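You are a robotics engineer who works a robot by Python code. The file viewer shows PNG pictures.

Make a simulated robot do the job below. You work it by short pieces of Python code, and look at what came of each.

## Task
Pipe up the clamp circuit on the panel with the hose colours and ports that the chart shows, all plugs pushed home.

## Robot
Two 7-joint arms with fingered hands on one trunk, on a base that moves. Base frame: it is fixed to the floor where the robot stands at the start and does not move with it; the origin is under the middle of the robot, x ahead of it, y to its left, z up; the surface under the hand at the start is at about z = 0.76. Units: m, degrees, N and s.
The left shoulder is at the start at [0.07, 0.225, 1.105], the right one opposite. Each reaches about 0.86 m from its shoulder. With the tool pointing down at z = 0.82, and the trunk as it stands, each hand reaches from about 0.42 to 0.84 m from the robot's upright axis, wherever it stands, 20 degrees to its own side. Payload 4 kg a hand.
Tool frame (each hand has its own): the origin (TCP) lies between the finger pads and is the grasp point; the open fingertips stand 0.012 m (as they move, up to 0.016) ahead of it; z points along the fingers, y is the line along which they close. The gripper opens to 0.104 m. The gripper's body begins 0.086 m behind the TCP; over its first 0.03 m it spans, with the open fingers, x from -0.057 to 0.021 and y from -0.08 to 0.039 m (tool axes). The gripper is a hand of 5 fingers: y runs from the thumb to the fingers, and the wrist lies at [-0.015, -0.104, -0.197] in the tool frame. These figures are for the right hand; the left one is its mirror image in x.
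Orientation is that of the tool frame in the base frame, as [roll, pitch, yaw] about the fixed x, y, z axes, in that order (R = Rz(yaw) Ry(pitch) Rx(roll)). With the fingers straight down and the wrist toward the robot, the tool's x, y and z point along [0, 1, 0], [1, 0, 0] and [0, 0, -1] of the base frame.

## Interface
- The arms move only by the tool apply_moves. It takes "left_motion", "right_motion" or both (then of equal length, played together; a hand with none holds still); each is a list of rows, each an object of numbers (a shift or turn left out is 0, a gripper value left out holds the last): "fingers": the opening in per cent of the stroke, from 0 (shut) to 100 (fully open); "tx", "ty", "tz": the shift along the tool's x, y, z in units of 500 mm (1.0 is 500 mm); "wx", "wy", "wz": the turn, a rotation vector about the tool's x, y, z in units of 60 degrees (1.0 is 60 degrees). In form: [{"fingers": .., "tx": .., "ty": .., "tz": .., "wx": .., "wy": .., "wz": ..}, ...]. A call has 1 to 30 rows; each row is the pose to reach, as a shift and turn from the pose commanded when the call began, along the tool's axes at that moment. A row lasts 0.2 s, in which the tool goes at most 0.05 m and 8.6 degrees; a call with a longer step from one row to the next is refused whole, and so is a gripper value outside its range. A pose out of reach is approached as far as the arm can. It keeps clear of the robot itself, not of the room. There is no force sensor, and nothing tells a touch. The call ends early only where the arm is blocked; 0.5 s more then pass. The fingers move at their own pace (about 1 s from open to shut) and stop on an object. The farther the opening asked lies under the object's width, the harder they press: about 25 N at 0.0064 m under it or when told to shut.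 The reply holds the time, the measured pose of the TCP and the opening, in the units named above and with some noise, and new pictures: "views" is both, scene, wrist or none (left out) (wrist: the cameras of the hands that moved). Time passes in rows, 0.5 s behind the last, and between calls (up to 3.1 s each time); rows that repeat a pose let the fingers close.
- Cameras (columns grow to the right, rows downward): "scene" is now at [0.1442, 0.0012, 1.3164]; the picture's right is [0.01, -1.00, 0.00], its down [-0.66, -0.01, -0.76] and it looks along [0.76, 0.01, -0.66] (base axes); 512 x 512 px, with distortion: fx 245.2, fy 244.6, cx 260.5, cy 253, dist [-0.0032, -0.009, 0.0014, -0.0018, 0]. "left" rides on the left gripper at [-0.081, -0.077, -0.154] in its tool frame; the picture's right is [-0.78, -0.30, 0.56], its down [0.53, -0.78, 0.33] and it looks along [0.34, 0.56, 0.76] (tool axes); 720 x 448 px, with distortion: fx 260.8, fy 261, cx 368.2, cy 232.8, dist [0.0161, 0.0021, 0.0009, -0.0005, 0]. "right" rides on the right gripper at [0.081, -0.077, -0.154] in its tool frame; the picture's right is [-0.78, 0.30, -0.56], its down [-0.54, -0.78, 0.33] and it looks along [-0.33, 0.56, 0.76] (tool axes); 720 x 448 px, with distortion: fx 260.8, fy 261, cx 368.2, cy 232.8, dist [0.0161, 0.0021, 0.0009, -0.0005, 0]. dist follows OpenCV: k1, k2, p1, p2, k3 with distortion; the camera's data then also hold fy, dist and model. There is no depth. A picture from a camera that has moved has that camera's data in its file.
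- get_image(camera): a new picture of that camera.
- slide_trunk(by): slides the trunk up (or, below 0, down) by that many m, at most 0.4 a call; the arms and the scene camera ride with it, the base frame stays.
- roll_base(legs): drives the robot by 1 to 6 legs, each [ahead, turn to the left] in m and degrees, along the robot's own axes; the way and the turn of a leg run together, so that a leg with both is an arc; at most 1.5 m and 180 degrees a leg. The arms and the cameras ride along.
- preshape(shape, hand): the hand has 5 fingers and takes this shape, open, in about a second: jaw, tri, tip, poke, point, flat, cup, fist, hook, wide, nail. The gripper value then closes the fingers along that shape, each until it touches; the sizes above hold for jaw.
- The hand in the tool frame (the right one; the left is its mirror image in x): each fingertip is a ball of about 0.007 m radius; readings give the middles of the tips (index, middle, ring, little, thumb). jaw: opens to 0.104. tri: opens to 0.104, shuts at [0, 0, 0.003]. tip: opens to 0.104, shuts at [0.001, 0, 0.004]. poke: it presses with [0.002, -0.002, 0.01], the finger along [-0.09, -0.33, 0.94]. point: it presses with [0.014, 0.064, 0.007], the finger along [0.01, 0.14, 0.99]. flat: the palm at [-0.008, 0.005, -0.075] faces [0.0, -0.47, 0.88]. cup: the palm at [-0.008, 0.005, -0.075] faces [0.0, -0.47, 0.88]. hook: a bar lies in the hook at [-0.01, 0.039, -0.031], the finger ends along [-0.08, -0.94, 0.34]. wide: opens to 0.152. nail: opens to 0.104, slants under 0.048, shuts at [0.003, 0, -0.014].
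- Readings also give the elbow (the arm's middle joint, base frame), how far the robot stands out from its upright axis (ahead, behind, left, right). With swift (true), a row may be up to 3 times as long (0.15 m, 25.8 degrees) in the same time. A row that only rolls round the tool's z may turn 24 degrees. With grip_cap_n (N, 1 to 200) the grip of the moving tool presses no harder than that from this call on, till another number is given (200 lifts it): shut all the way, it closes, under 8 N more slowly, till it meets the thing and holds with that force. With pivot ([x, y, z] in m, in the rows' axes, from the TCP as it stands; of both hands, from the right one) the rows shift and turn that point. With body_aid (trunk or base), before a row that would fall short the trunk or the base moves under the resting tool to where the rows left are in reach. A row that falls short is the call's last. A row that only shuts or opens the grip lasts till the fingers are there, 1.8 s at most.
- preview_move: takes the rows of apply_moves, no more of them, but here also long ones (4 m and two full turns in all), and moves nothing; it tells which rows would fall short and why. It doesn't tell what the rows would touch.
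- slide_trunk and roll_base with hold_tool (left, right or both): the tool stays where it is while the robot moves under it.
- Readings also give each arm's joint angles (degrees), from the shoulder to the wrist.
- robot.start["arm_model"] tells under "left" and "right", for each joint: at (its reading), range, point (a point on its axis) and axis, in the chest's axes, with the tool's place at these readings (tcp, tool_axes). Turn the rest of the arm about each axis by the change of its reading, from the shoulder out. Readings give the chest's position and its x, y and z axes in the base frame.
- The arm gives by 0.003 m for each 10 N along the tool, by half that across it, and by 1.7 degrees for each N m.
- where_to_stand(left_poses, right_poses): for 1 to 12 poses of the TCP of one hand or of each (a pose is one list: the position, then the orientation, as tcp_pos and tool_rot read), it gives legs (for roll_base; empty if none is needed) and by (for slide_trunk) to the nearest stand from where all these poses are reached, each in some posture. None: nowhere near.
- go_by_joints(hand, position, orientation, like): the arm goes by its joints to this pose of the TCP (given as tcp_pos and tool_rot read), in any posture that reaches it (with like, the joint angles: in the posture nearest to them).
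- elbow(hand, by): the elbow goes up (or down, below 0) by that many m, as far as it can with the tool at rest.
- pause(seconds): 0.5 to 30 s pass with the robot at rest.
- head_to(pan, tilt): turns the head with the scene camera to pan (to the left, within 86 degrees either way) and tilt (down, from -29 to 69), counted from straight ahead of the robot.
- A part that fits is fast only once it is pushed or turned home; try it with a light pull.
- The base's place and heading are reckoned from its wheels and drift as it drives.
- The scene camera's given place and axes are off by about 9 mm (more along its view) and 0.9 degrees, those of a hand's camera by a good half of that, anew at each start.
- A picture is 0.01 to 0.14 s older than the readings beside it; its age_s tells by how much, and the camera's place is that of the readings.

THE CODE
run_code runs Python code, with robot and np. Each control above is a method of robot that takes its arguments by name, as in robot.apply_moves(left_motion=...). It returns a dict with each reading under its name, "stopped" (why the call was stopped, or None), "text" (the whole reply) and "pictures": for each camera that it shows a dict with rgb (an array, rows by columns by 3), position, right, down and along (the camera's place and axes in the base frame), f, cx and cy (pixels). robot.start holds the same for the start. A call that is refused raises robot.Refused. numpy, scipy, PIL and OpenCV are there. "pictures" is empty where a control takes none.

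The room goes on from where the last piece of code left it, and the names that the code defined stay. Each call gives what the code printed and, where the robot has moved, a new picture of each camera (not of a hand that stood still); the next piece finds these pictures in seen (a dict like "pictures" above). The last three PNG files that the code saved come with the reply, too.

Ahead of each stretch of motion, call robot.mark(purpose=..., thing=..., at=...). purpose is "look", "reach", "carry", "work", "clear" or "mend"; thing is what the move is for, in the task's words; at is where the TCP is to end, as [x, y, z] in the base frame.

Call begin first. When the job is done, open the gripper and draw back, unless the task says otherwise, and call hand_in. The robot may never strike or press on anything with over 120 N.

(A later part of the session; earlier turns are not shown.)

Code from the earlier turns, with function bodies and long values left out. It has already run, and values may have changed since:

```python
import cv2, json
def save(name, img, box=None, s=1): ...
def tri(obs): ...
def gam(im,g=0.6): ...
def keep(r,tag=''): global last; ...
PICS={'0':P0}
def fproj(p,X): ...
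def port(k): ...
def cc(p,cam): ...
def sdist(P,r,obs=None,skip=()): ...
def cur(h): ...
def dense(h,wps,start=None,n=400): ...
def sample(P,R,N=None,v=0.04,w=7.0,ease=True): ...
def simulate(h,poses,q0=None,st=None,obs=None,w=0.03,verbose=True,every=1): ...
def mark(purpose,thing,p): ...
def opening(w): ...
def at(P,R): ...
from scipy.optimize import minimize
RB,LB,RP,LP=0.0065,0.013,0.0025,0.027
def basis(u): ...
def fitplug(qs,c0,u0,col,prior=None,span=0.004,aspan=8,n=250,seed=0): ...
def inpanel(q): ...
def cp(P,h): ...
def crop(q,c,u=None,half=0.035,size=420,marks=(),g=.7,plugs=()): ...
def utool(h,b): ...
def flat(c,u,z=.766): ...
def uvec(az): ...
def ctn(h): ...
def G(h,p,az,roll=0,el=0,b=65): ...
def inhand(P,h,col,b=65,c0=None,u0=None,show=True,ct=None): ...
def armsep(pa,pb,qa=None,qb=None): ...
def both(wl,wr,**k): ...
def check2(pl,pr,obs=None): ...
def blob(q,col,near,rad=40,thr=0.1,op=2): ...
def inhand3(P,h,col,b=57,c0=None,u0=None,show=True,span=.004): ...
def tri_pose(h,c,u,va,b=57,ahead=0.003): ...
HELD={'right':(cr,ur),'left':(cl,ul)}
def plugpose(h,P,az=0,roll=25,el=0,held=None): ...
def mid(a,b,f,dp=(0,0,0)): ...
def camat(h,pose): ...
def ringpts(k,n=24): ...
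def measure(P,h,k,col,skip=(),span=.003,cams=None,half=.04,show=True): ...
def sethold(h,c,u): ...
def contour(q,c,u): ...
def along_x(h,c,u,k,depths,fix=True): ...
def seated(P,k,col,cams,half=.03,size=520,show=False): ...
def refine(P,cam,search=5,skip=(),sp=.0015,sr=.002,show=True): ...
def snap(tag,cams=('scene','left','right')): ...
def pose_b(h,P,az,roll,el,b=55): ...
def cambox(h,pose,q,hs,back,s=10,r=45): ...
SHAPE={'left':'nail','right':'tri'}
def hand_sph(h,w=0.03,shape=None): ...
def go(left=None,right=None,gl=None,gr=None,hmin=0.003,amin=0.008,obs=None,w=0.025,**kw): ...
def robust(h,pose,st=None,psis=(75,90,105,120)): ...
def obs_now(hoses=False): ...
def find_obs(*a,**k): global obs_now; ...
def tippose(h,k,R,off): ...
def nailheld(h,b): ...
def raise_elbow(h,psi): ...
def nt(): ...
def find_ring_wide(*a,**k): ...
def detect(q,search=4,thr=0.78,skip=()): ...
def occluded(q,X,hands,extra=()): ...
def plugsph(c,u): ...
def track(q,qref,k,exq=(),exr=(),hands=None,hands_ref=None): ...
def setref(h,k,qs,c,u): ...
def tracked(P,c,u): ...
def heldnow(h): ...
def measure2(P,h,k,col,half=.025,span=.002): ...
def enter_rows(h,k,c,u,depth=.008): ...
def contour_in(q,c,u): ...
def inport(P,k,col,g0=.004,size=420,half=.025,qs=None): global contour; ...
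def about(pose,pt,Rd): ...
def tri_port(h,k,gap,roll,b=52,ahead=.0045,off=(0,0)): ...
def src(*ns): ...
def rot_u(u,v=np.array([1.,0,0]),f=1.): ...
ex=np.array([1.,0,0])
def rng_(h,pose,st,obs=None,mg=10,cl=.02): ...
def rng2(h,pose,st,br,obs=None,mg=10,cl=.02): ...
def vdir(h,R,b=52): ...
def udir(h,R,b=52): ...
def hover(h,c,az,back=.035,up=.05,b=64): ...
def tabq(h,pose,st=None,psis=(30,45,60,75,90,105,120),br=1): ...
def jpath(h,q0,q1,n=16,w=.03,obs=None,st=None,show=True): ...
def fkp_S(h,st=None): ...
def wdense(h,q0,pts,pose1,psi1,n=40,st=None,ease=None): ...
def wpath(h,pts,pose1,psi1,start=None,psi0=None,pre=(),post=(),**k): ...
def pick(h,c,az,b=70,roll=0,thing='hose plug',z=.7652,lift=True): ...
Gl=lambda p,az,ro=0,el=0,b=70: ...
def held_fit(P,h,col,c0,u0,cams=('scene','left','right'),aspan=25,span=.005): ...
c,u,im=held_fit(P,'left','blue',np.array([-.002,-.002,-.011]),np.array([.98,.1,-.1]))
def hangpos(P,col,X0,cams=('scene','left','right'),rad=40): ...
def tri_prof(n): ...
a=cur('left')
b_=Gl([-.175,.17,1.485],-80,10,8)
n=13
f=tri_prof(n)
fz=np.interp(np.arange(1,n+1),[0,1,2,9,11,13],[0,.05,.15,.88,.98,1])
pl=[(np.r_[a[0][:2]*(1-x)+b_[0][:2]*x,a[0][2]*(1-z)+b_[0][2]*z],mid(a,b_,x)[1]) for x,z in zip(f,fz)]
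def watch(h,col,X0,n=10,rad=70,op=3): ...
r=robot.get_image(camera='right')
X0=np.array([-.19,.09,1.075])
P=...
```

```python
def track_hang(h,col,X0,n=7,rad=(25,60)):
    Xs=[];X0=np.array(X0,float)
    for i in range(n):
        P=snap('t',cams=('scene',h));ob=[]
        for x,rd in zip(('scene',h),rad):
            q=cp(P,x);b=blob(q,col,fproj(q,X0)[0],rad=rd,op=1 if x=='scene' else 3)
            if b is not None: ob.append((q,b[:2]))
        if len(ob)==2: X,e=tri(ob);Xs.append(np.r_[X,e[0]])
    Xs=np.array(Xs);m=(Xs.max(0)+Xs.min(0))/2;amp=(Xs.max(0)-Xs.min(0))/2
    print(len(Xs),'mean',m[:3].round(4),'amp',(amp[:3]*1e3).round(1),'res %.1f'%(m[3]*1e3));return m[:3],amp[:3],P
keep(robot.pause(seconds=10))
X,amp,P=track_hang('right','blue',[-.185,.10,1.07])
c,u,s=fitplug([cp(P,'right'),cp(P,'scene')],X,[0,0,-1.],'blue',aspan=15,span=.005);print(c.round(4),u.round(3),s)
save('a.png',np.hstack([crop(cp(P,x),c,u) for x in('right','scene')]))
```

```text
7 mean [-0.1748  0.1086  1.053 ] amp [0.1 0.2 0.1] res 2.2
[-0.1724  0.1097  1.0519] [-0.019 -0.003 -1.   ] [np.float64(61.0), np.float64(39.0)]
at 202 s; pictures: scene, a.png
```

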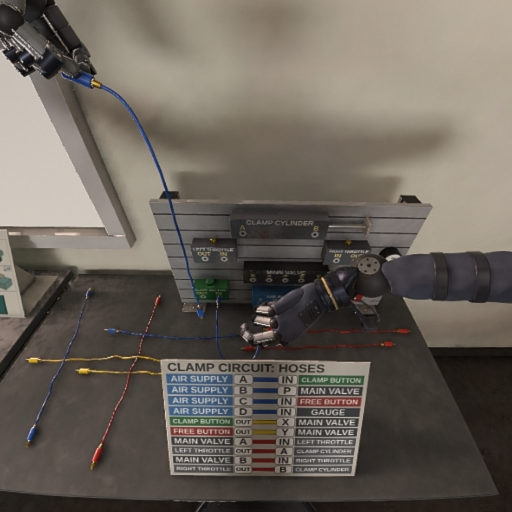

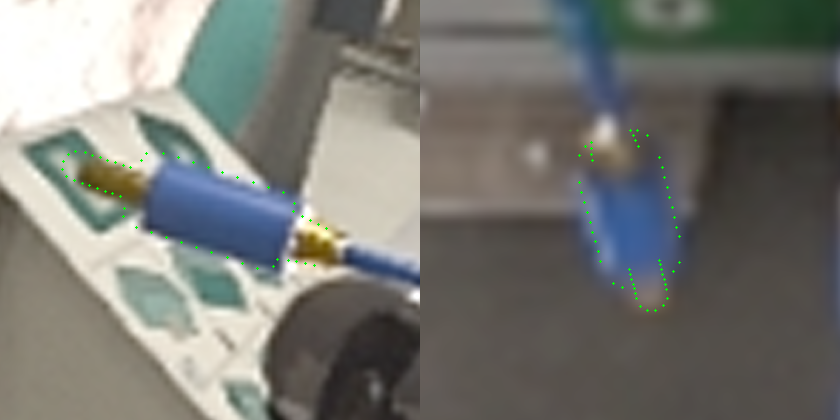

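```python
DN=np.array([0,0,-1.])
cH=(c+X)/2;Pprev=P
tp=tri_pose('right',cH,DN,-120);v=vdir('right',tp[1],57)
pre=(tp[0]+.025*v,tp[1])
mark('reach','hanging plug of the second blue hose',tp[0])
ok=go(right=sample(*dense('right',[pre]),v=.03),gr=opening(.036))
P=snap('b3e')
def hangfit(P,h,col,c0,extra=()):
    qs=[cp(P,h),cp(P,'scene')]+list(extra)
    c,u,s=fitplug(qs,c0,DN,col,aspan=8,span=.004,n=150);c1,u1,s1=fitplug(qs[:1],c,u,col,aspan=2,span=.001,n=20)
    print('fit',c.round(4),u.round(3),[float(x) for x in s],'own only',c1.round(4),u1.round(3),[float(x) for x in s1])
    ft=np.array(last[h+'_fingertips'])[[0,1,4]];p,R=cur(h)
    return c,u,np.hstack([crop(q,c,u,marks=[ft@R.T+p]) for q in qs])
c,u,im=hangfit(P,'right','blue',cH,[cp(Pprev,'right')]);save('a.png',im)
```

```text
right at [-0.1876  0.0849  1.0574] err [-0.9 -0.8  0.8] [ 0.1  0.1 -0. ] q [  88.   28. -111.  105.  -25.   22.   29.] psi 103 arm 144 chart w 0.0365 z 1.306 t 203.8
fit [-0.172   0.1111  1.0547] [-0.079 -0.333 -0.94 ] [71.0, 22.0, 72.0] own only [-0.1717  0.1142  1.0544] [-0.084 -0.347 -0.934] [73.0]
at 204 s; pictures: scene, right, a.png
```

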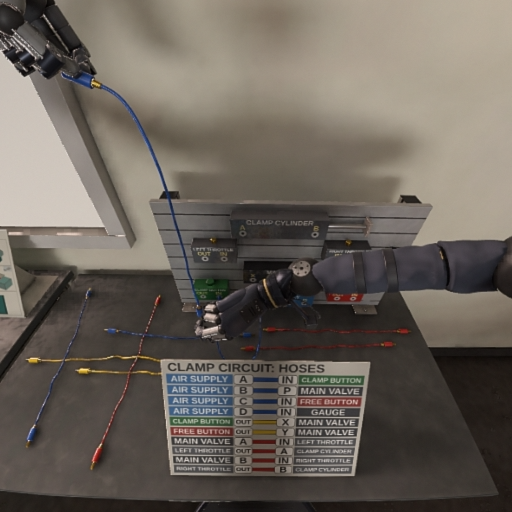

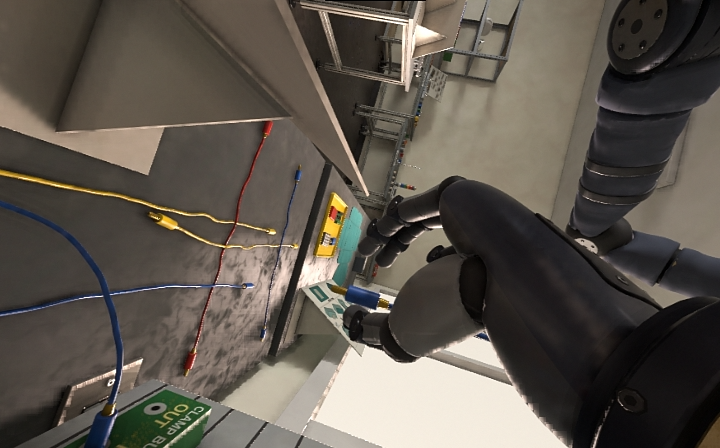

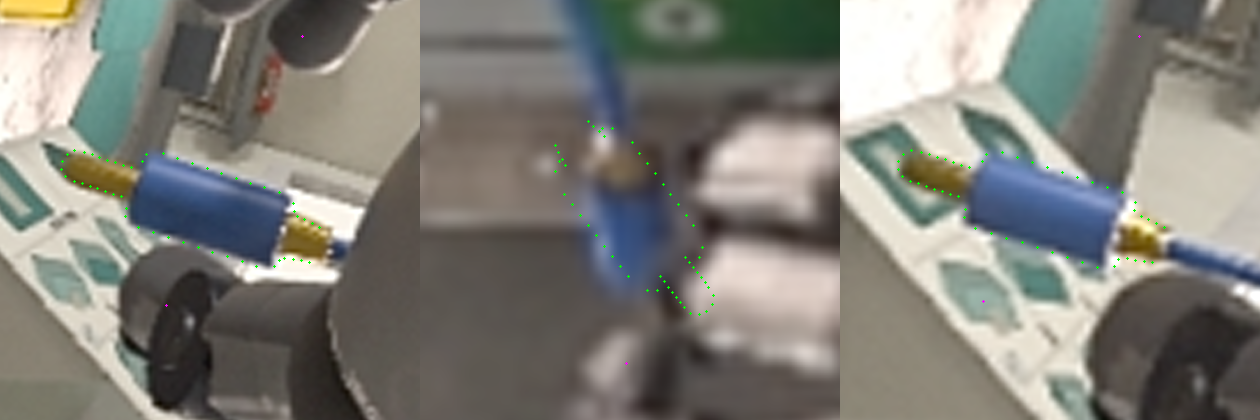

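```python
pr_=lambda c,u:(u[1]/.03)**2+(u[0]/.1)**2
for nm,qs in (('own',[cp(P,'right')]),('prev',[cp(Pprev,'right')]),('own+prev',[cp(P,'right'),cp(Pprev,'right')]),('all',[cp(P,'right'),cp(Pprev,'right'),cp(Pprev,'scene'),cp(P,'scene')]),('left+own',[cp(P,'right'),cp(P,'left')])):
    c,u,s=fitplug(qs,[-.173,.111,1.054],DN,'blue',prior=pr_,aspan=5,span=.004,n=100);print(nm,c.round(4),u.round(3),[float(x) for x in s])
c,u,s=fitplug([cp(P,'right'),cp(Pprev,'scene')],[-.173,.111,1.054],DN,'blue',prior=pr_,aspan=5,span=.004,n=100)
save('a.png',np.hstack([crop(cp(P,x),c,u) for x in('right','scene','left')]))
```

```text
own [-0.1718  0.1136  1.0545] [-0.024  0.    -1.   ] [74.0]
prev [-0.1716  0.1114  1.0542] [-0.012 -0.    -1.   ] [73.0]
own+prev [-0.1724  0.1092  1.0549] [-0.017  0.003 -1.   ] [72.0, 72.0]
all [-0.1725  0.1102  1.0541] [-0.022 -0.007 -1.   ] [69.0, 68.0, 26.0, 19.0]
left+own [-0.1719  0.1112  1.0549] [-0.021 -0.114 -0.993] [69.0, 47.0]
at 204 s; pictures: a.png
```

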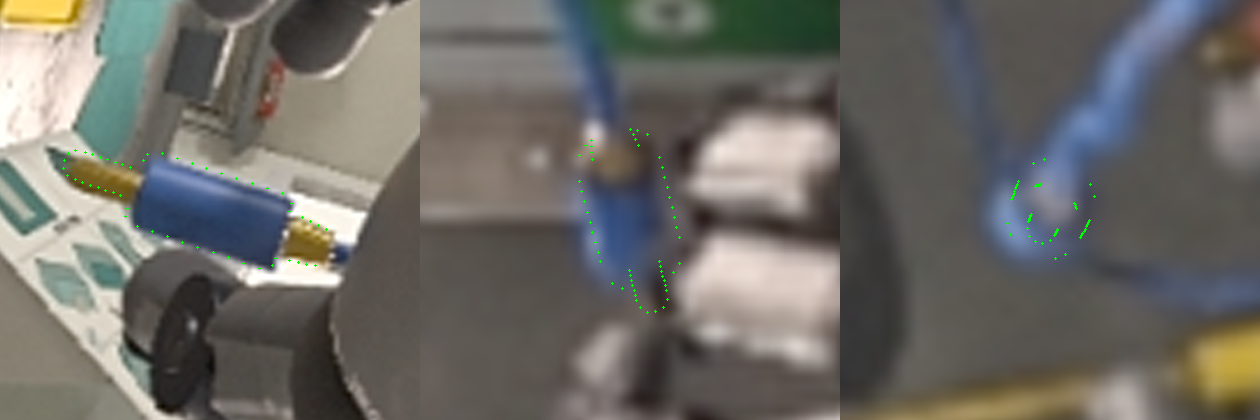

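```python
def tri_grasp(h,c,va,col,u=DN,ahead=.0035):
    tp=tri_pose(h,c,u,va,ahead=ahead);p0=cur(h)
    rows=[mid(p0,tp,f) for f in(.35,.7,.92,1)]
    ok=go(**{h:rows+[tp]*5,'g'+h[0]:[opening(w) for w in(.034,.031,.028,.025)]+[0]*5},grip_cap_n=5)
    print('width',last[h+'_grip_width'],[last[h+'_fingertips'][i] for i in(0,1,4)])
    return ok
def held3(P,h,col,cams,b=52):
    p,R=cur(h);u0=utool(h,b);c0=np.array([0,0,.0036])+.0035*u0;ft=np.array(last[h+'_fingertips']);ym=(ft[4,1]+(ft[0,1]+ft[1,1])/2)/2
    qs=[cp(P,x) for x in cams]
    def prior(c,u):
        ct=R.T@(c-p);ut=R.T@u;z0=ct[2]-ct[0]*ut[2]/ut[0]
        return ((ct[1]-ym)/1.5e-3)**2+(ut[1]/.1)**2+((z0-.0036)/.003)**2+((ut-u0)**2).sum()/.2**2
    c,u,s=fitplug(qs,p+R@c0,R@u0,col,prior=prior,aspan=10,span=.004,n=200);ct=R.T@(c-p);ut=R.T@u
    print(h,'held c',(ct*1e3).round(1),'z0 %.1f b %.1f yaw %.1f'%((ct[2]-ct[0]*ut[2]/ut[0])*1e3,np.degrees(np.arctan2(abs(ut[0]),ut[2])),np.degrees(np.arcsin(ut[1]))),[float(x) for x in s])
    HELD[h]=(ct,ut);return np.hstack([crop(q,c,u,size=360) for q in qs])
ok=tri_grasp('right',np.array([-.172,.1115,1.0545]),-120,'blue')
P=snap('b3f');save('a.png',held3(P,'right','blue',('right',)))
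```

```text
right at [-0.1735  0.1089  1.06  ] err [ 0.6 -2.2  0.6] [ 0.1 -0.  -0.1] q [  88.   24. -110.  100.  -24.   23.   30.] psi 103 arm 133 cyl w 0.0073 z 1.306 t 206.8
width 0.0073 [[0.0083, 0.0113, 0.0046], [-0.0089, 0.0103, 0.0042], [-0.0001, -0.012, 0.0032]]
right held c [ 3.1 -0.6  7.3] z0 4.2 b 45.1 yaw 3.2 [54.0]
at 207 s; pictures: scene, right, a.png
```

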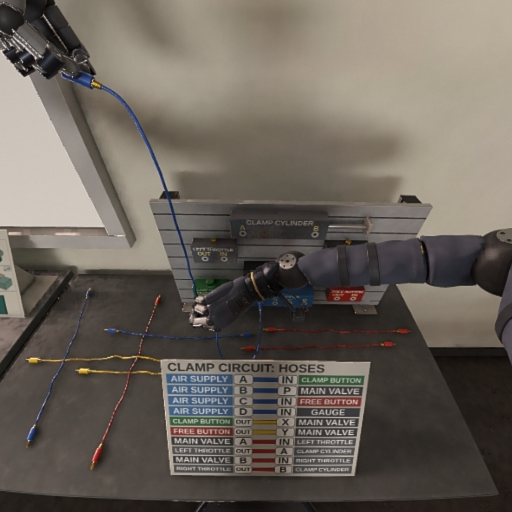

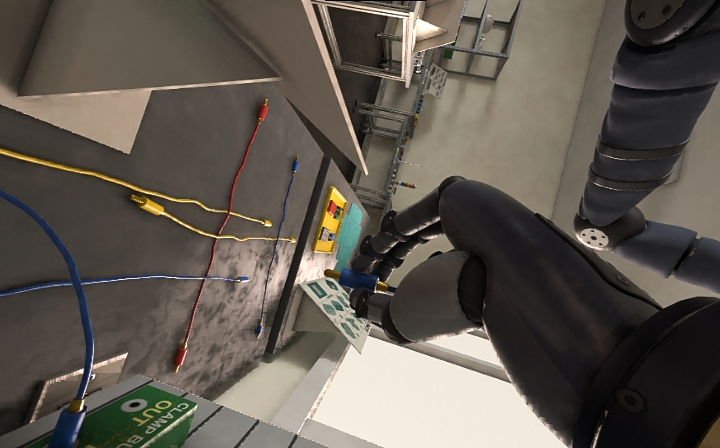

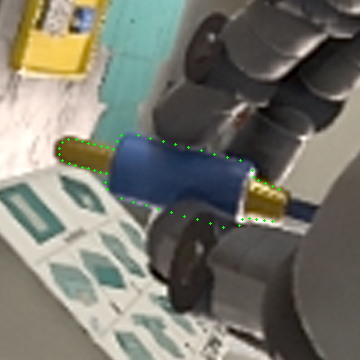

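```python
HL=.403;NS=20
def hose(A,B=None,Lg=.10,mp=.45,init=None,floor=.7615):
    """A,B: (plug centre, pin direction). Lg gravity-bending length, mp plug weight as metres of hose. returns points"""
    ds=HL/NS;a0=A[0]-.021*A[1];ta=-np.asarray(A[1],float)
    if B is not None: b0=B[0]-.021*B[1];tb=np.asarray(B[1],float)
    if init is None:
        s=(np.arange(NS)+.5)/NS
        if B is None: T=ta*np.exp(-s*6)[:,None]+DN*(1-np.exp(-s*6))[:,None]
        else: T=ta*((1-s)**2)[:,None]+tb*(s**2)[:,None]+((b0-a0)/HL*1.5)*(s*(1-s)*4)[:,None]+DN*(np.sin(2*np.pi*s)*.8)[:,None]
    else: T=np.diff(init,axis=0)
    def f(x):
        V=x.reshape(NS,3);n=np.linalg.norm(V,axis=1)[:,None];T=V/n;Pn=a0+ds*np.cumsum(T,0)
        D=np.diff(T,axis=0);E=.5*(D**2).sum()/ds+((T[0]-ta)**2).sum()/ds;g=np.zeros_like(T);g[1:]+=D/ds;g[:-1]-=D/ds;g[0]+=2*(T[0]-ta)/ds
        gp=np.zeros_like(T);w=1/Lg**3;E+=w*ds*Pn[:,2].sum();gp[:,2]+=w*ds
        pen=np.minimum(Pn[:,2]-floor,0);E+=2e5*(pen**2).sum();gp[:,2]+=4e5*pen
        if B is None: E+=w*mp*Pn[-1,2];gp[-1,2]+=w*mp
        else:
            E+=((T[-1]-tb)**2).sum()/ds+3e5*((Pn[-1]-b0)**2).sum();g[-1]+=2*(T[-1]-tb)/ds;gp[-1]+=6e5*(Pn[-1]-b0)
        g+=ds*np.cumsum(gp[::-1],0)[::-1];g=(g-T*(g*T).sum(1)[:,None])/n+2*(n-1)*T*10
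        return E+10*((n-1)**2).sum(),g.ravel()
    T=T/np.linalg.norm(T,axis=1)[:,None];r=minimize(f,T.ravel(),jac=True,method='L-BFGS-B',options=dict(maxiter=3000));T=r.x.reshape(NS,3);T/=np.linalg.norm(T,axis=1)[:,None]
    return np.vstack([a0,a0+ds*np.cumsum(T,0)])
def draw(q,curves,s=1,g=.75,cols=((0,255,0),(255,0,255),(255,255,0),(0,255,255))):
    im=cv2.resize(gam(q['rgb'],g),None,fx=s,fy=s,interpolation=cv2.INTER_CUBIC)
    for C_,cl in zip(curves,cols*5):
        for x in fproj(q,C_): cv2.circle(im,(int((x[0]+.5)*s),int((x[1]+.5)*s)),2,cl,-1)
    return im
seat=lambda k:(port(k)-[LB,0,0],ex)
Pd=PICS['b3d'];pin=np.array([-.175,.17,1.485]);uu=-uvec(-78)*np.cos(.25)+[0,0,np.sin(.25)]
cur1=[hose(seat('SA'),seat('GI'),Lg=L_) for L_ in(.07,.1,.13)]
cur2=[hose((pin,uu),None,Lg=L_,mp=m_) for L_,m_ in((.1,.45),(.1,.15),(.08,.3))]
for c_ in cur2: print((c_[-1]+.021*DN-pin).round(3))
for c_ in cur1: print(c_[:,0].min().round(3),c_[:,2].min().round(3))
save('a.png',draw(cp(PICS['b3f'],'right'),cur1,1.5));save('b.png',draw(cp(PICS['b3e'],'scene'),cur2,2)[:760,:600]);save('c.png',draw(cp(PICS['b3b'],'left'),cur1,1.5))
```

```text
Traceback (most recent call last):
  File "code126", line 30, in <module>
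    Pd=PICS['b3d'];pin=np.array([-.175,.17,1.485]);uu=-uvec(-78)*np.cos(.25)+[0,0,np.sin(.25)]
       ~~~~^^^^^^^
KeyError: 'b3d'
at 207 s; pictures: none, as the robot has not moved
```

```python
pin=np.array([-.175,.17,1.485]);uu=-uvec(-78)*np.cos(.25)+[0,0,np.sin(.25)]
cur1=[hose(seat('SA'),seat('GI'),Lg=L_) for L_ in(.07,.1,.13)]
cur2=[hose((pin,uu),None,Lg=L_,mp=m_) for L_,m_ in((.1,.45),(.1,.15),(.08,.3))]
for c_ in cur2: print((c_[-1]+.021*DN-pin).round(3))
for c_ in cur1: print(c_[:,0].min().round(3),c_[:,2].min().round(3))
save('a.png',draw(cp(PICS['b3f'],'right'),cur1,1.5));save('b.png',draw(cp(PICS['b3e'],'scene'),cur2,2)[:760,:600]);save('c.png',draw(cp(PICS['b3b'],'left'),cur1,1.5))
```

```text
[ 0.013 -0.061 -0.416]
[ 0.016 -0.073 -0.412]
[ 0.011 -0.051 -0.42 ]
-0.157 0.761
-0.161 0.763
-0.186 0.803
at 207 s; pictures: a.png, b.png, c.png
```

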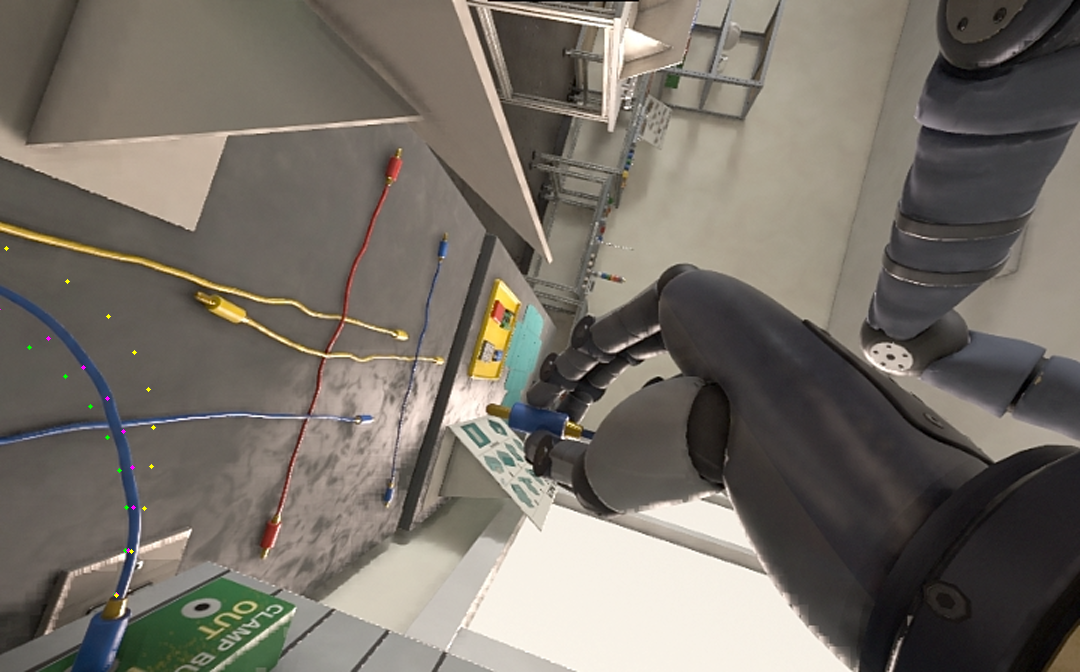

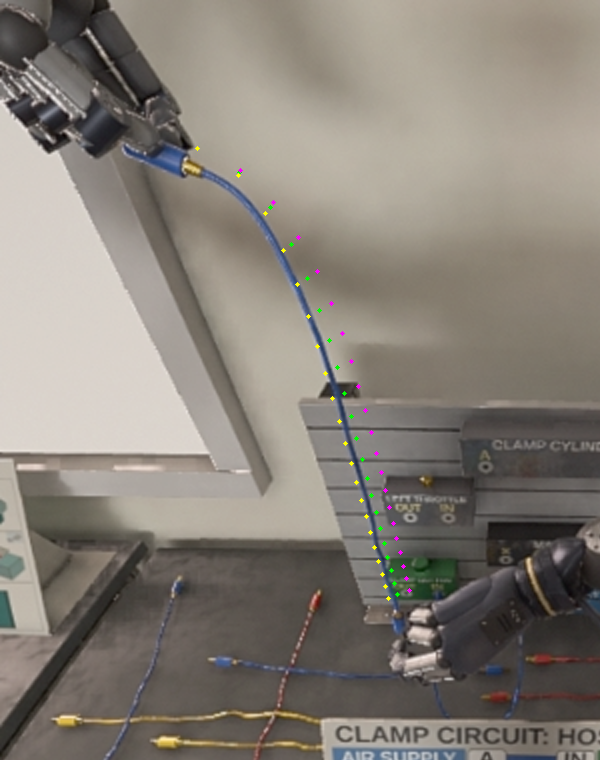

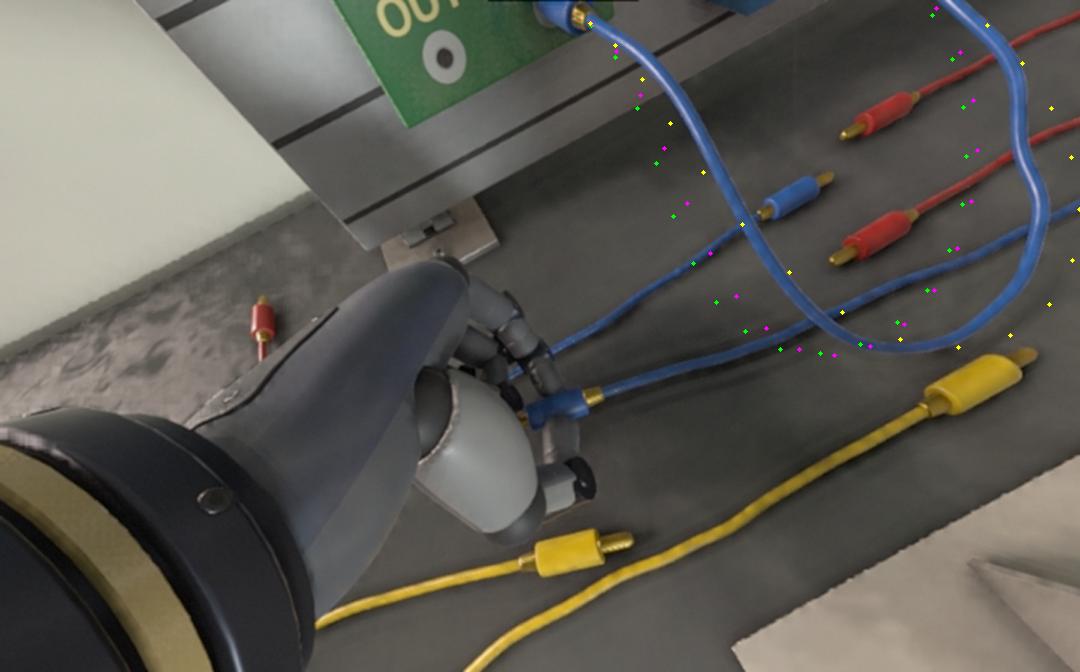

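```python
hose.__defaults__=(None,.118,.9,None,.7615)
def plug_of(h,pose): c,u=HELD[h];return(pose[0]+pose[1]@c,pose[1]@u)
def hose_clear(Pt,h,pose,w=.012):
    S_=hand_sph(h,w)[4:];Cc=S_[:,:3]@pose[1].T+pose[0];d=np.linalg.norm(Pt[2:-2,None]-Cc[None],axis=2)-S_[:,3][None];return d.min()
def hose_run(pl,pr,every=3,obs=None):
    init=None;obs=obs or {k:v for k,v in obs_now().items() if k!='table'}
    for i in range(len(pl)):
        A_,B_=plug_of('left',pl[i]),plug_of('right',pr[i]);init=hose(A_,B_,init=init)
        if i%every==0 or i==len(pl)-1:
            d,who,nm=sdist(init,.002,obs);print(i,'dist %.3f ends %.3f low %.3f xmin %.3f clear L %.0f R %.0f room %.0f %s'%(np.linalg.norm(A_[0]-B_[0]),np.linalg.norm(init[0]-(B_[0]-.021*B_[1])),init[:,2].min(),init[:,0].min(),hose_clear(init,'left',pl[i])*1e3,hose_clear(init,'right',pr[i])*1e3,d.min()*1e3,nm[who[d.argmin()]]))
    return init
HELD['left']=(ctn('left')+[0,0,.004],np.array([.87,.1,-.48])/np.linalg.norm([.87,.1,-.48]))
HELD['right']=(HELD['right'][0],utool('right',48))
hiR=plugpose('right',[-.11,-.03,1.505],20,55,20)
tabq('right',hiR,psis=(75,90,105,120))
Hh=hose(plug_of('right',hiR));hangA=Hh[-1]+.021*DN;print('hang',hangA.round(3))
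relL=Gl(hangA+[-.012,.05,.032],-70,15,20)
tabq('left',relL,psis=(45,60,75,90))
dr=wpath('right',[[-.165,.02,1.14],[-.14,-.06,1.3],[-.12,-.06,1.43]],hiR,103)
dl=dense('left',[Gl([-.175,.19,1.38],-77,12,10),Gl([-.18,.14,1.22],-73,14,15),relL])
n=max(len(sample(*dl)),len(sample(*dr)));pl,pr=sample(*dl,N=n),sample(*dr,N=n);print(n)
simulate('left',pl,obs=obs_now(),every=4);simulate('right',pr,obs=obs_now(),every=4);check2(pl,pr);_=hose_run(pl,pr,2)
```

```text
psi 75 [113.  31. -58. 105. -98.  90.  -4.] arm 186 Ez 1.428
  psi 90 [123.  35. -71. 105. -91.  80.  -3.] arm 184 Ez 1.463
  psi 105 [138.  37. -90. 105. -82.  67.  -4.] arm 176 Ez 1.509
  psi 120 [ 153.   35. -109.  105.  -71.   55.   -7.] arm 162 Ez 1.552
hang [-0.166 -0.05   1.085]
  psi 45 [  38.   28.  -43.  133. -145.   93.  -81.] arm 117 Ez 1.080
  psi 60 [  51.   37.  -57.  133. -140.   84.  -69.] arm 154 Ez 1.142
  psi 75 [  68.   43.  -75.  133. -136.   74.  -58.] arm 180 Ez 1.215
  psi 90 [  83.   44.  -91.  133. -135.   66.  -49.] arm 181 Ez 1.273
21
0 [-0.177  0.168  1.463] q [ 119.   51.  -61.   98.  -77.  102. -103.] psi 64 mg 13 arm 252 hand 317 panel step 3
4 [-0.177  0.184  1.377] q [ 103.   61.  -55.  112.  -80.   96. -100.] psi 64 mg 19 arm 257 hand 249 panel step 5
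8 [-0.179  0.169  1.284] q [ 99.  70. -67. 125. -86.  79. -95.] psi 76 mg 36 arm 247 hand 193 panel step 6
12 [-0.182  0.127  1.199] q [  74.   66.  -57.  134. -104.   74.  -84.] psi 76 mg 41 arm 225 hand 165 cyl step 5
16 [-0.181  0.057  1.136] q [  67.   54.  -66.  136. -124.   73.  -69.] psi 76 mg 40 arm 196 hand 128 cyl step 5
20 [-0.179 -0.009  1.105] q [  68.   43.  -75.  133. -136.   74.  -58.] psi 76 mg 28 arm 180 hand 105 chart step 1
0 [-0.173  0.098  1.067] q [  90.   25. -111.  101.  -23.   24.   28.] psi 104 mg 36 arm 134 hand 53 chart step 2
4 [-0.165  0.019  1.142] q [ 100.   39. -109.  111.  -36.   34.   21.] psi 104 mg 38 arm 169 hand 106 chart step 3
8 [-0.153 -0.037  1.223] q [ 115.   47. -109.  116.  -48.   42.   15.] psi 104 mg 38 arm 243 hand 145 cyl step 4
12 [-0.139 -0.06   1.308] q [ 128.   49. -107.  117.  -59.   50.    9.] psi 104 mg 40 arm 237 hand 167 cyl step 3
16 [-0.122 -0.06   1.41 ] q [ 136.   45. -100.  113.  -70.   59.    3.] psi 104 mg 34 arm 205 hand 228 cyl step 3
20 [-0.116 -0.035  1.504] q [138.  37. -90. 105. -82.  67.  -4.] psi 104 mg 32 arm 176 hand 305 panel step 2
left n 21 min mg 13 arm 180 hand 105 minq6 72 end q [  68.   43.  -75.  133. -136.   74.  -58.]
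right n 21 min mg 32 arm 134 hand 53 minq6 24 end q [138.  37. -90. 105. -82.  67.  -4.]
sep 157
0 dist 0.419 ends 0.396 low 1.084 xmin -0.174 clear L 65 R 10 room 103 chart
2 dist 0.360 ends 0.336 low 1.116 xmin -0.194 clear L 64 R 4 room 125 chart
4 dist 0.301 ends 0.276 low 1.154 xmin -0.225 clear L 62 R 1 room 156 chart
6 dist 0.252 ends 0.228 low 1.193 xmin -0.256 clear L 60 R 0 room 166 cyl
8 dist 0.221 ends 0.198 low 1.216 xmin -0.296 clear L 60 R -2 room 169 cyl
10 dist 0.210 ends 0.190 low 1.177 xmin -0.268 clear L 63 R -3 room 148 chart
12 dist 0.217 ends 0.200 low 1.174 xmin -0.253 clear L 63 R -2 room 151 chart
14 dist 0.245 ends 0.230 low 1.173 xmin -0.237 clear L 63 R -0 room 160 chart
16 dist 0.295 ends 0.280 low 1.150 xmin -0.216 clear L 62 R 4 room 149 chart
18 dist 0.358 ends 0.342 low 1.128 xmin -0.187 clear L 60 R 11 room 132 chart
20 dist 0.397 ends 0.382 low 1.119 xmin -0.174 clear L 55 R 19 room 126 chart
at 207 s; pictures: none, as the robot has not moved
```

```python
mark('carry','second blue hose',pr[-1][0])
ok=go(left=pl,right=pr,gl=0,gr=0)
P=snap('b3g');save('a.png',held3(P,'right','blue',('right',),b=48))
Hh=hose(heldnow('right'));hangA=Hh[-1]+.021*DN;print(hangA.round(3))
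tpL=tri_pose('left',hangA,DN,120);hovL=(tpL[0]+.09*vdir('left',tpL[1],57)+[.015,0,0],tpL[1])
p,R=cur('left');r1=(p+.025*vdir('left',R,70),R)
dl=wpath('left',[[-.195,.06,1.125]],hovL,95,pre=[r1]);pl=sample(*dl,w=8)
simulate('left',pl,obs=obs_now(),every=4);print(len(pl),[int(hose_clear(Hh,'left',x,.06)*1e3) for x in pl])
```

```text
left at [-0.1794 -0.0087  1.1051] err [ 0.2 -0.4  0.3] [-0.2 -0.  -0.1] q [  72.   43.  -80.  133. -135.   71.  -55.] psi 79 arm 191 chart w 0.0071 z 1.304 t 211.4
right at [-0.1158 -0.0354  1.5039] err [ 0.4 -2.1  1.2] [ 0.1  0.1 -0.1] q [ 148.   36. -102.  104.  -74.   60.   -6.] psi 114 arm 373 chart w 0.0073 z 1.304 t 211.4
right held c [4.5 0.1 6.2] z0 2.9 b 54.5 yaw -1.9 [59.0]
[-0.164 -0.047  1.083]
0 [-0.177 -0.004  1.118] q [  74.   44.  -79.  133. -133.   72.  -56.] psi 80 mg 31 arm 184 hand 117 chart step 3
4 [-0.184  0.029  1.128] q [  74.   52.  -74.  132. -115.   69.  -44.] psi 80 mg 46 arm 206 hand 105 chart step 4
8 [-0.191  0.05   1.127] q [ 72.  57. -72. 130. -99.  67. -27.] psi 80 mg 48 arm 227 hand 84 chart step 4
12 [-0.195  0.059  1.126] q [ 69.  60. -70. 127. -85.  64. -10.] psi 80 mg 51 arm 224 hand 78 chart step 4
16 [-0.195  0.058  1.121] q [ 66.  60. -69. 123. -72.  61.   8.] psi 80 mg 54 arm 215 hand 62 chart step 4
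20 [-0.195  0.05   1.107] q [ 63.  59. -69. 119. -61.  57.  26.] psi 80 mg 58 arm 194 hand 59 chart step 5
24 [-0.195  0.036  1.089] q [ 60.  56. -71. 114. -53.  53.  43.] psi 80 mg 62 arm 169 hand 63 chart step 3
25 [-0.195  0.034  1.088] q [ 60.  56. -71. 114. -52.  52.  45.] psi 80 mg 63 arm 166 hand 64 chart step 2
26 [65, 72, 76, 80, 83, 85, 88, 91, 94, 97, 99, 102, 105, 108, 111, 113, 116, 118, 120, 121, 119, 114, 109, 102, 98, 95]
at 211 s; pictures: scene, right, left, a.png
```

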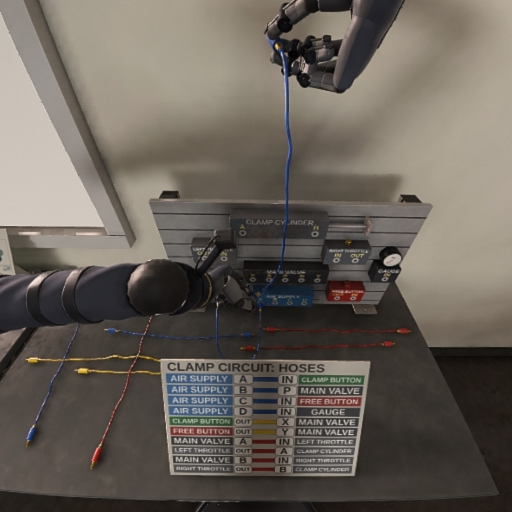

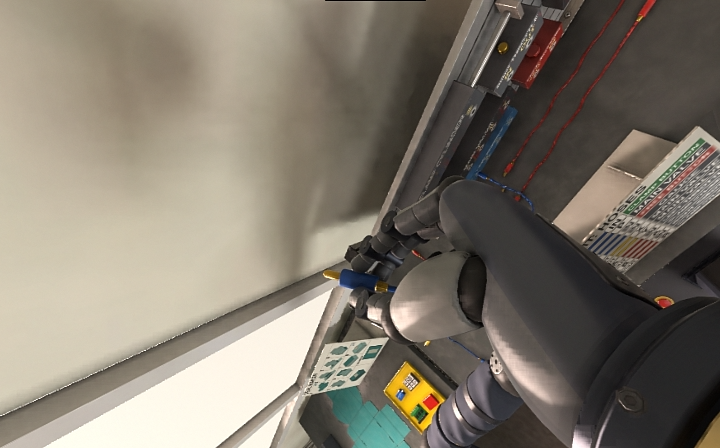

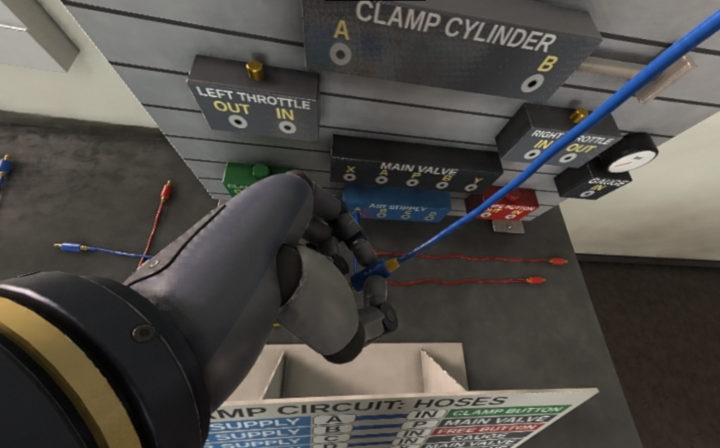

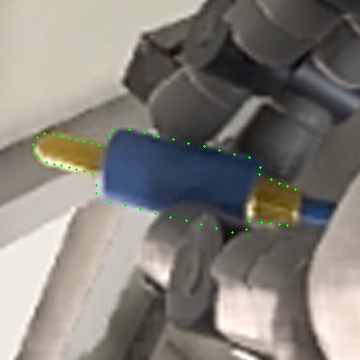

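```python
mark('reach','hanging plug of the second blue hose',tpL[0])
p0=cur('left')
ok=go(left=[p0,p0]+pl,gl=[opening(.03),opening(.04)]+[opening(w) for w in np.linspace(.05,.09,len(pl))])
if ok:
    keep(robot.preshape(shape='tri',hand='left'));SHAPE['left']='tri'
    keep(robot.pause(seconds=6))
    X,amp,P=track_hang('left','blue',hangA)
```

```text
left at [-0.1953  0.0339  1.0876] err [-0.2  1.2 -0.1] [ 0.1 -0.2  0. ] q [ 57.  55. -67. 114. -54.  54.  46.] psi 78 arm 165 chart w 0.0904 z 1.304 t 218.4
7 mean [-0.167  -0.0398  1.0864] amp [0.3 1.1 0.2] res 0.6
at 225 s; pictures: scene, left
```

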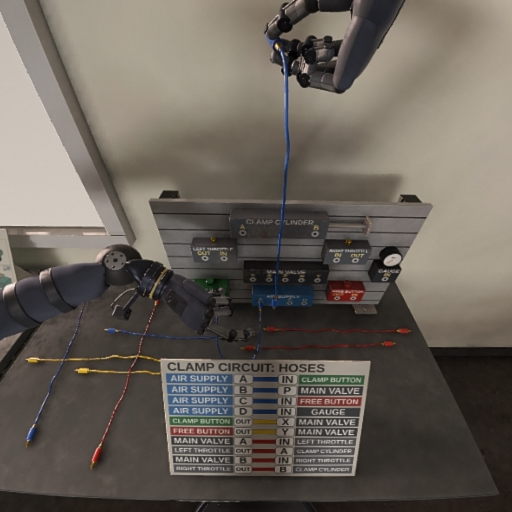

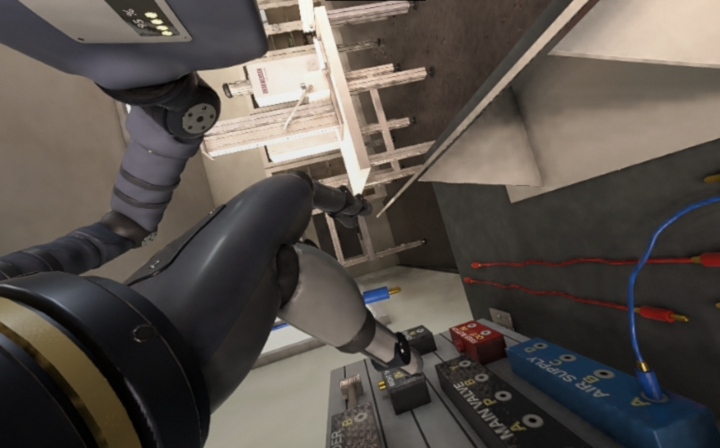

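```python
def hangfit(P,h,col,c0,Pprev=None):
    pr_=lambda c,u:((u[0]**2+u[1]**2)/.06**2)
    q=cp(P,h);sets={'own':[q],'+scene':[q,cp(P,'scene')]}
    if Pprev: sets['+prevscene']=[q,cp(Pprev,'scene')];sets['+prev']=[q,cp(Pprev,h)]
    out=[]
    for nm,qs in sets.items():
        c,u,s=fitplug(qs,c0,DN,col,prior=pr_,aspan=5,span=.004,n=120);print(nm,c.round(4),u.round(3),[float(x) for x in s]);out.append((c,u))
    c=np.median([o[0] for o in out],0);u=np.median([o[1] for o in out],0);u/=np.linalg.norm(u)
    ft=np.array(last[h+'_fingertips'])[[0,1,4]];p,R=cur(h)
    return c,u,np.hstack([crop(x,c,u,marks=[ft@R.T+p],size=360) for x in[q,cp(P,'scene')]+([cp(Pprev,'scene')] if Pprev else [])])
def pregrasp(h,X,va,col,Pprev):
    tp=tri_pose(h,X,DN,va);pre=(tp[0]+.025*vdir(h,tp[1],57),tp[1]);rows=sample(*dense(h,[pre]),v=.025,N=5);w0=last[h+'_grip_width']
    ok=go(**{h:rows,'g'+h[0]:[opening(w) for w in np.linspace(w0,.036,4)[1:]]})
    P=snap('pg');c,u,im=hangfit(P,h,col,X,Pprev);save('a.png',im);return c,u
c,u=pregrasp('left',X,120,'blue',P)
```

```text
left at [-0.1811 -0.0156  1.0914] err [-0.3 -0.2 -0.3] [ 0.1 -0.2 -0. ] q [ 61.  47. -70. 111. -59.  51.  52.] psi 75 arm 158 chart w 0.0389 z 1.304 t 226.8
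own [-0.1652 -0.0587  1.0832] [ 0.031  0.    -1.   ] [71.0]
+scene [-0.1681 -0.0403  1.0857] [ 0.04  -0.021 -0.999] [62.0, 22.0]
+prevscene [-0.1676 -0.0431  1.0853] [ 0.042 -0.074 -0.996] [65.0, 12.0]
+prev [-0.1652 -0.0571  1.0839] [ 0.035  0.002 -0.999] [69.0, 64.0]
at 227 s; pictures: scene, left, a.png
```

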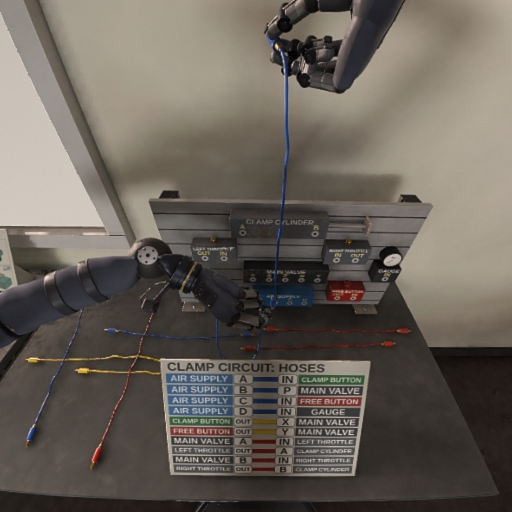

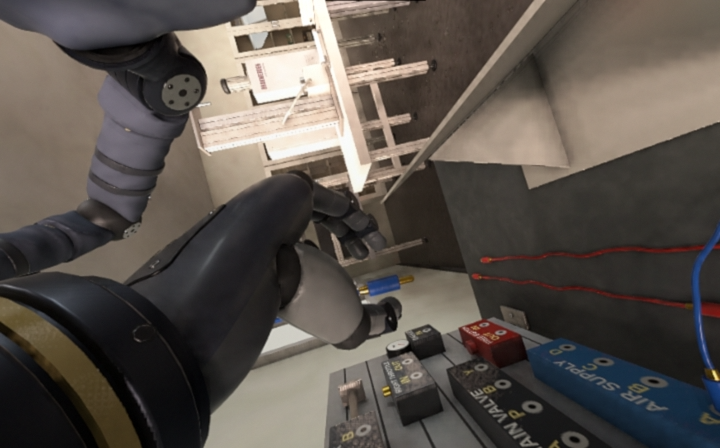

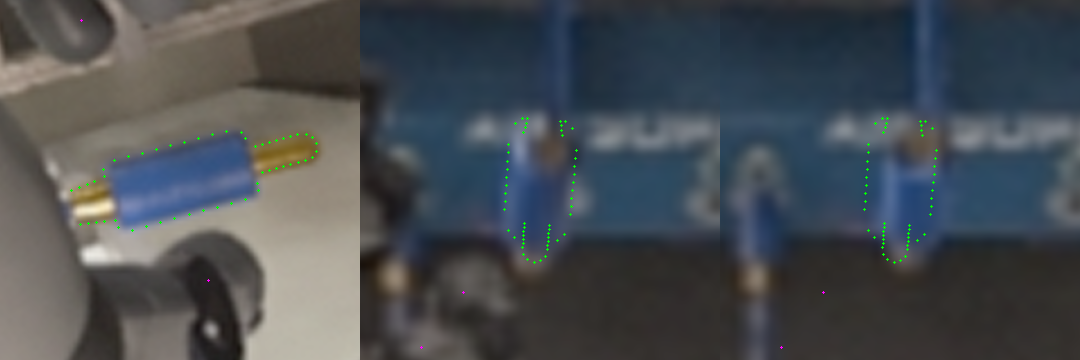

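```python
c=np.array([-.1664,-.0510,1.0844])
ok=tri_grasp('left',c,120,'blue',u=np.array([.03,0,-1.]))
P=snap('b3h');save('a.png',held3(P,'left','blue',('left',)))
```

```text
left at [-0.1681 -0.0484  1.0898] err [-0.1  0.6  0.2] [ 0.1  0.1 -0.1] q [ 62.  41. -72. 108. -62.  49.  54.] psi 74 arm 151 chart w 0.0057 z 1.304 t 229.6
width 0.0057 [[-0.0093, 0.0087, 0.0056], [0.0082, 0.0109, 0.0039], [-0.0001, -0.0138, 0.0028]]
left held c [-2.5 -1.5  6.6] z0 4.4 b 48.5 yaw -2.1 [49.0]
at 230 s; pictures: scene, left, a.png
```

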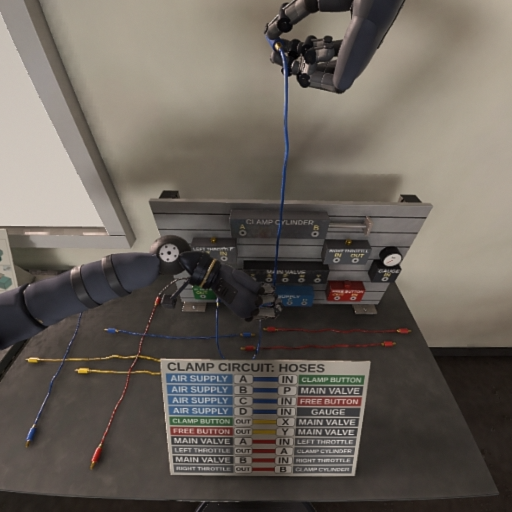

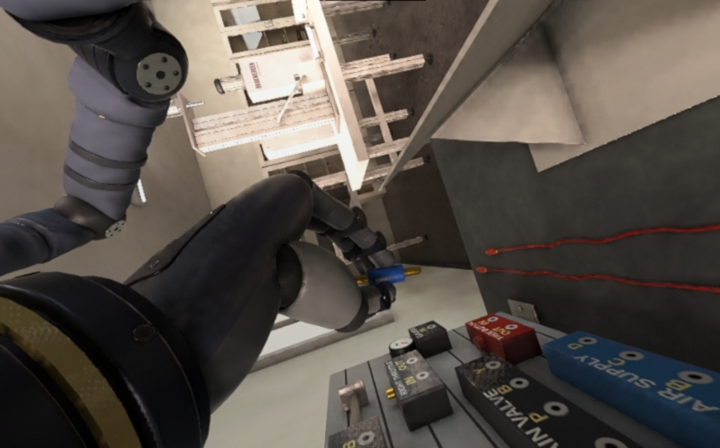

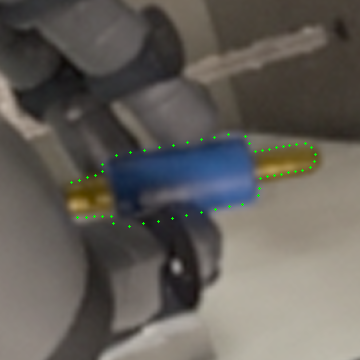

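```python
p,R=cur('left');c,u=heldnow('left');ft=np.array(last['left_fingertips'])[[0,1,4]]@R.T+p
a=crop(cp(P,'left'),c,None,half=.03,size=520,marks=[ft],g=.5);b=crop(cp(P,'scene'),c,u,half=.04,size=520,marks=[ft],g=.6)
q=PICS['gi2']['left'];uv=fproj(cp(P,'left'),c)[0];r=max(np.abs(fproj(cp(P,'left'),np.array([c+.03*basis((c-cp(P,'left')['position'])/np.linalg.norm(c-cp(P,'left')['position']))[0]]))-uv).max(),12)
s=520/(2*r);M=np.array([[s,0,260-s*uv[0]],[0,s,260-s*uv[1]]]);d=cv2.warpAffine(gam(q['rgb'],.5),M,(520,520),flags=cv2.INTER_CUBIC)
save('a.png',np.hstack([a,d,b]))
```

```text
at 230 s; pictures: a.png
```

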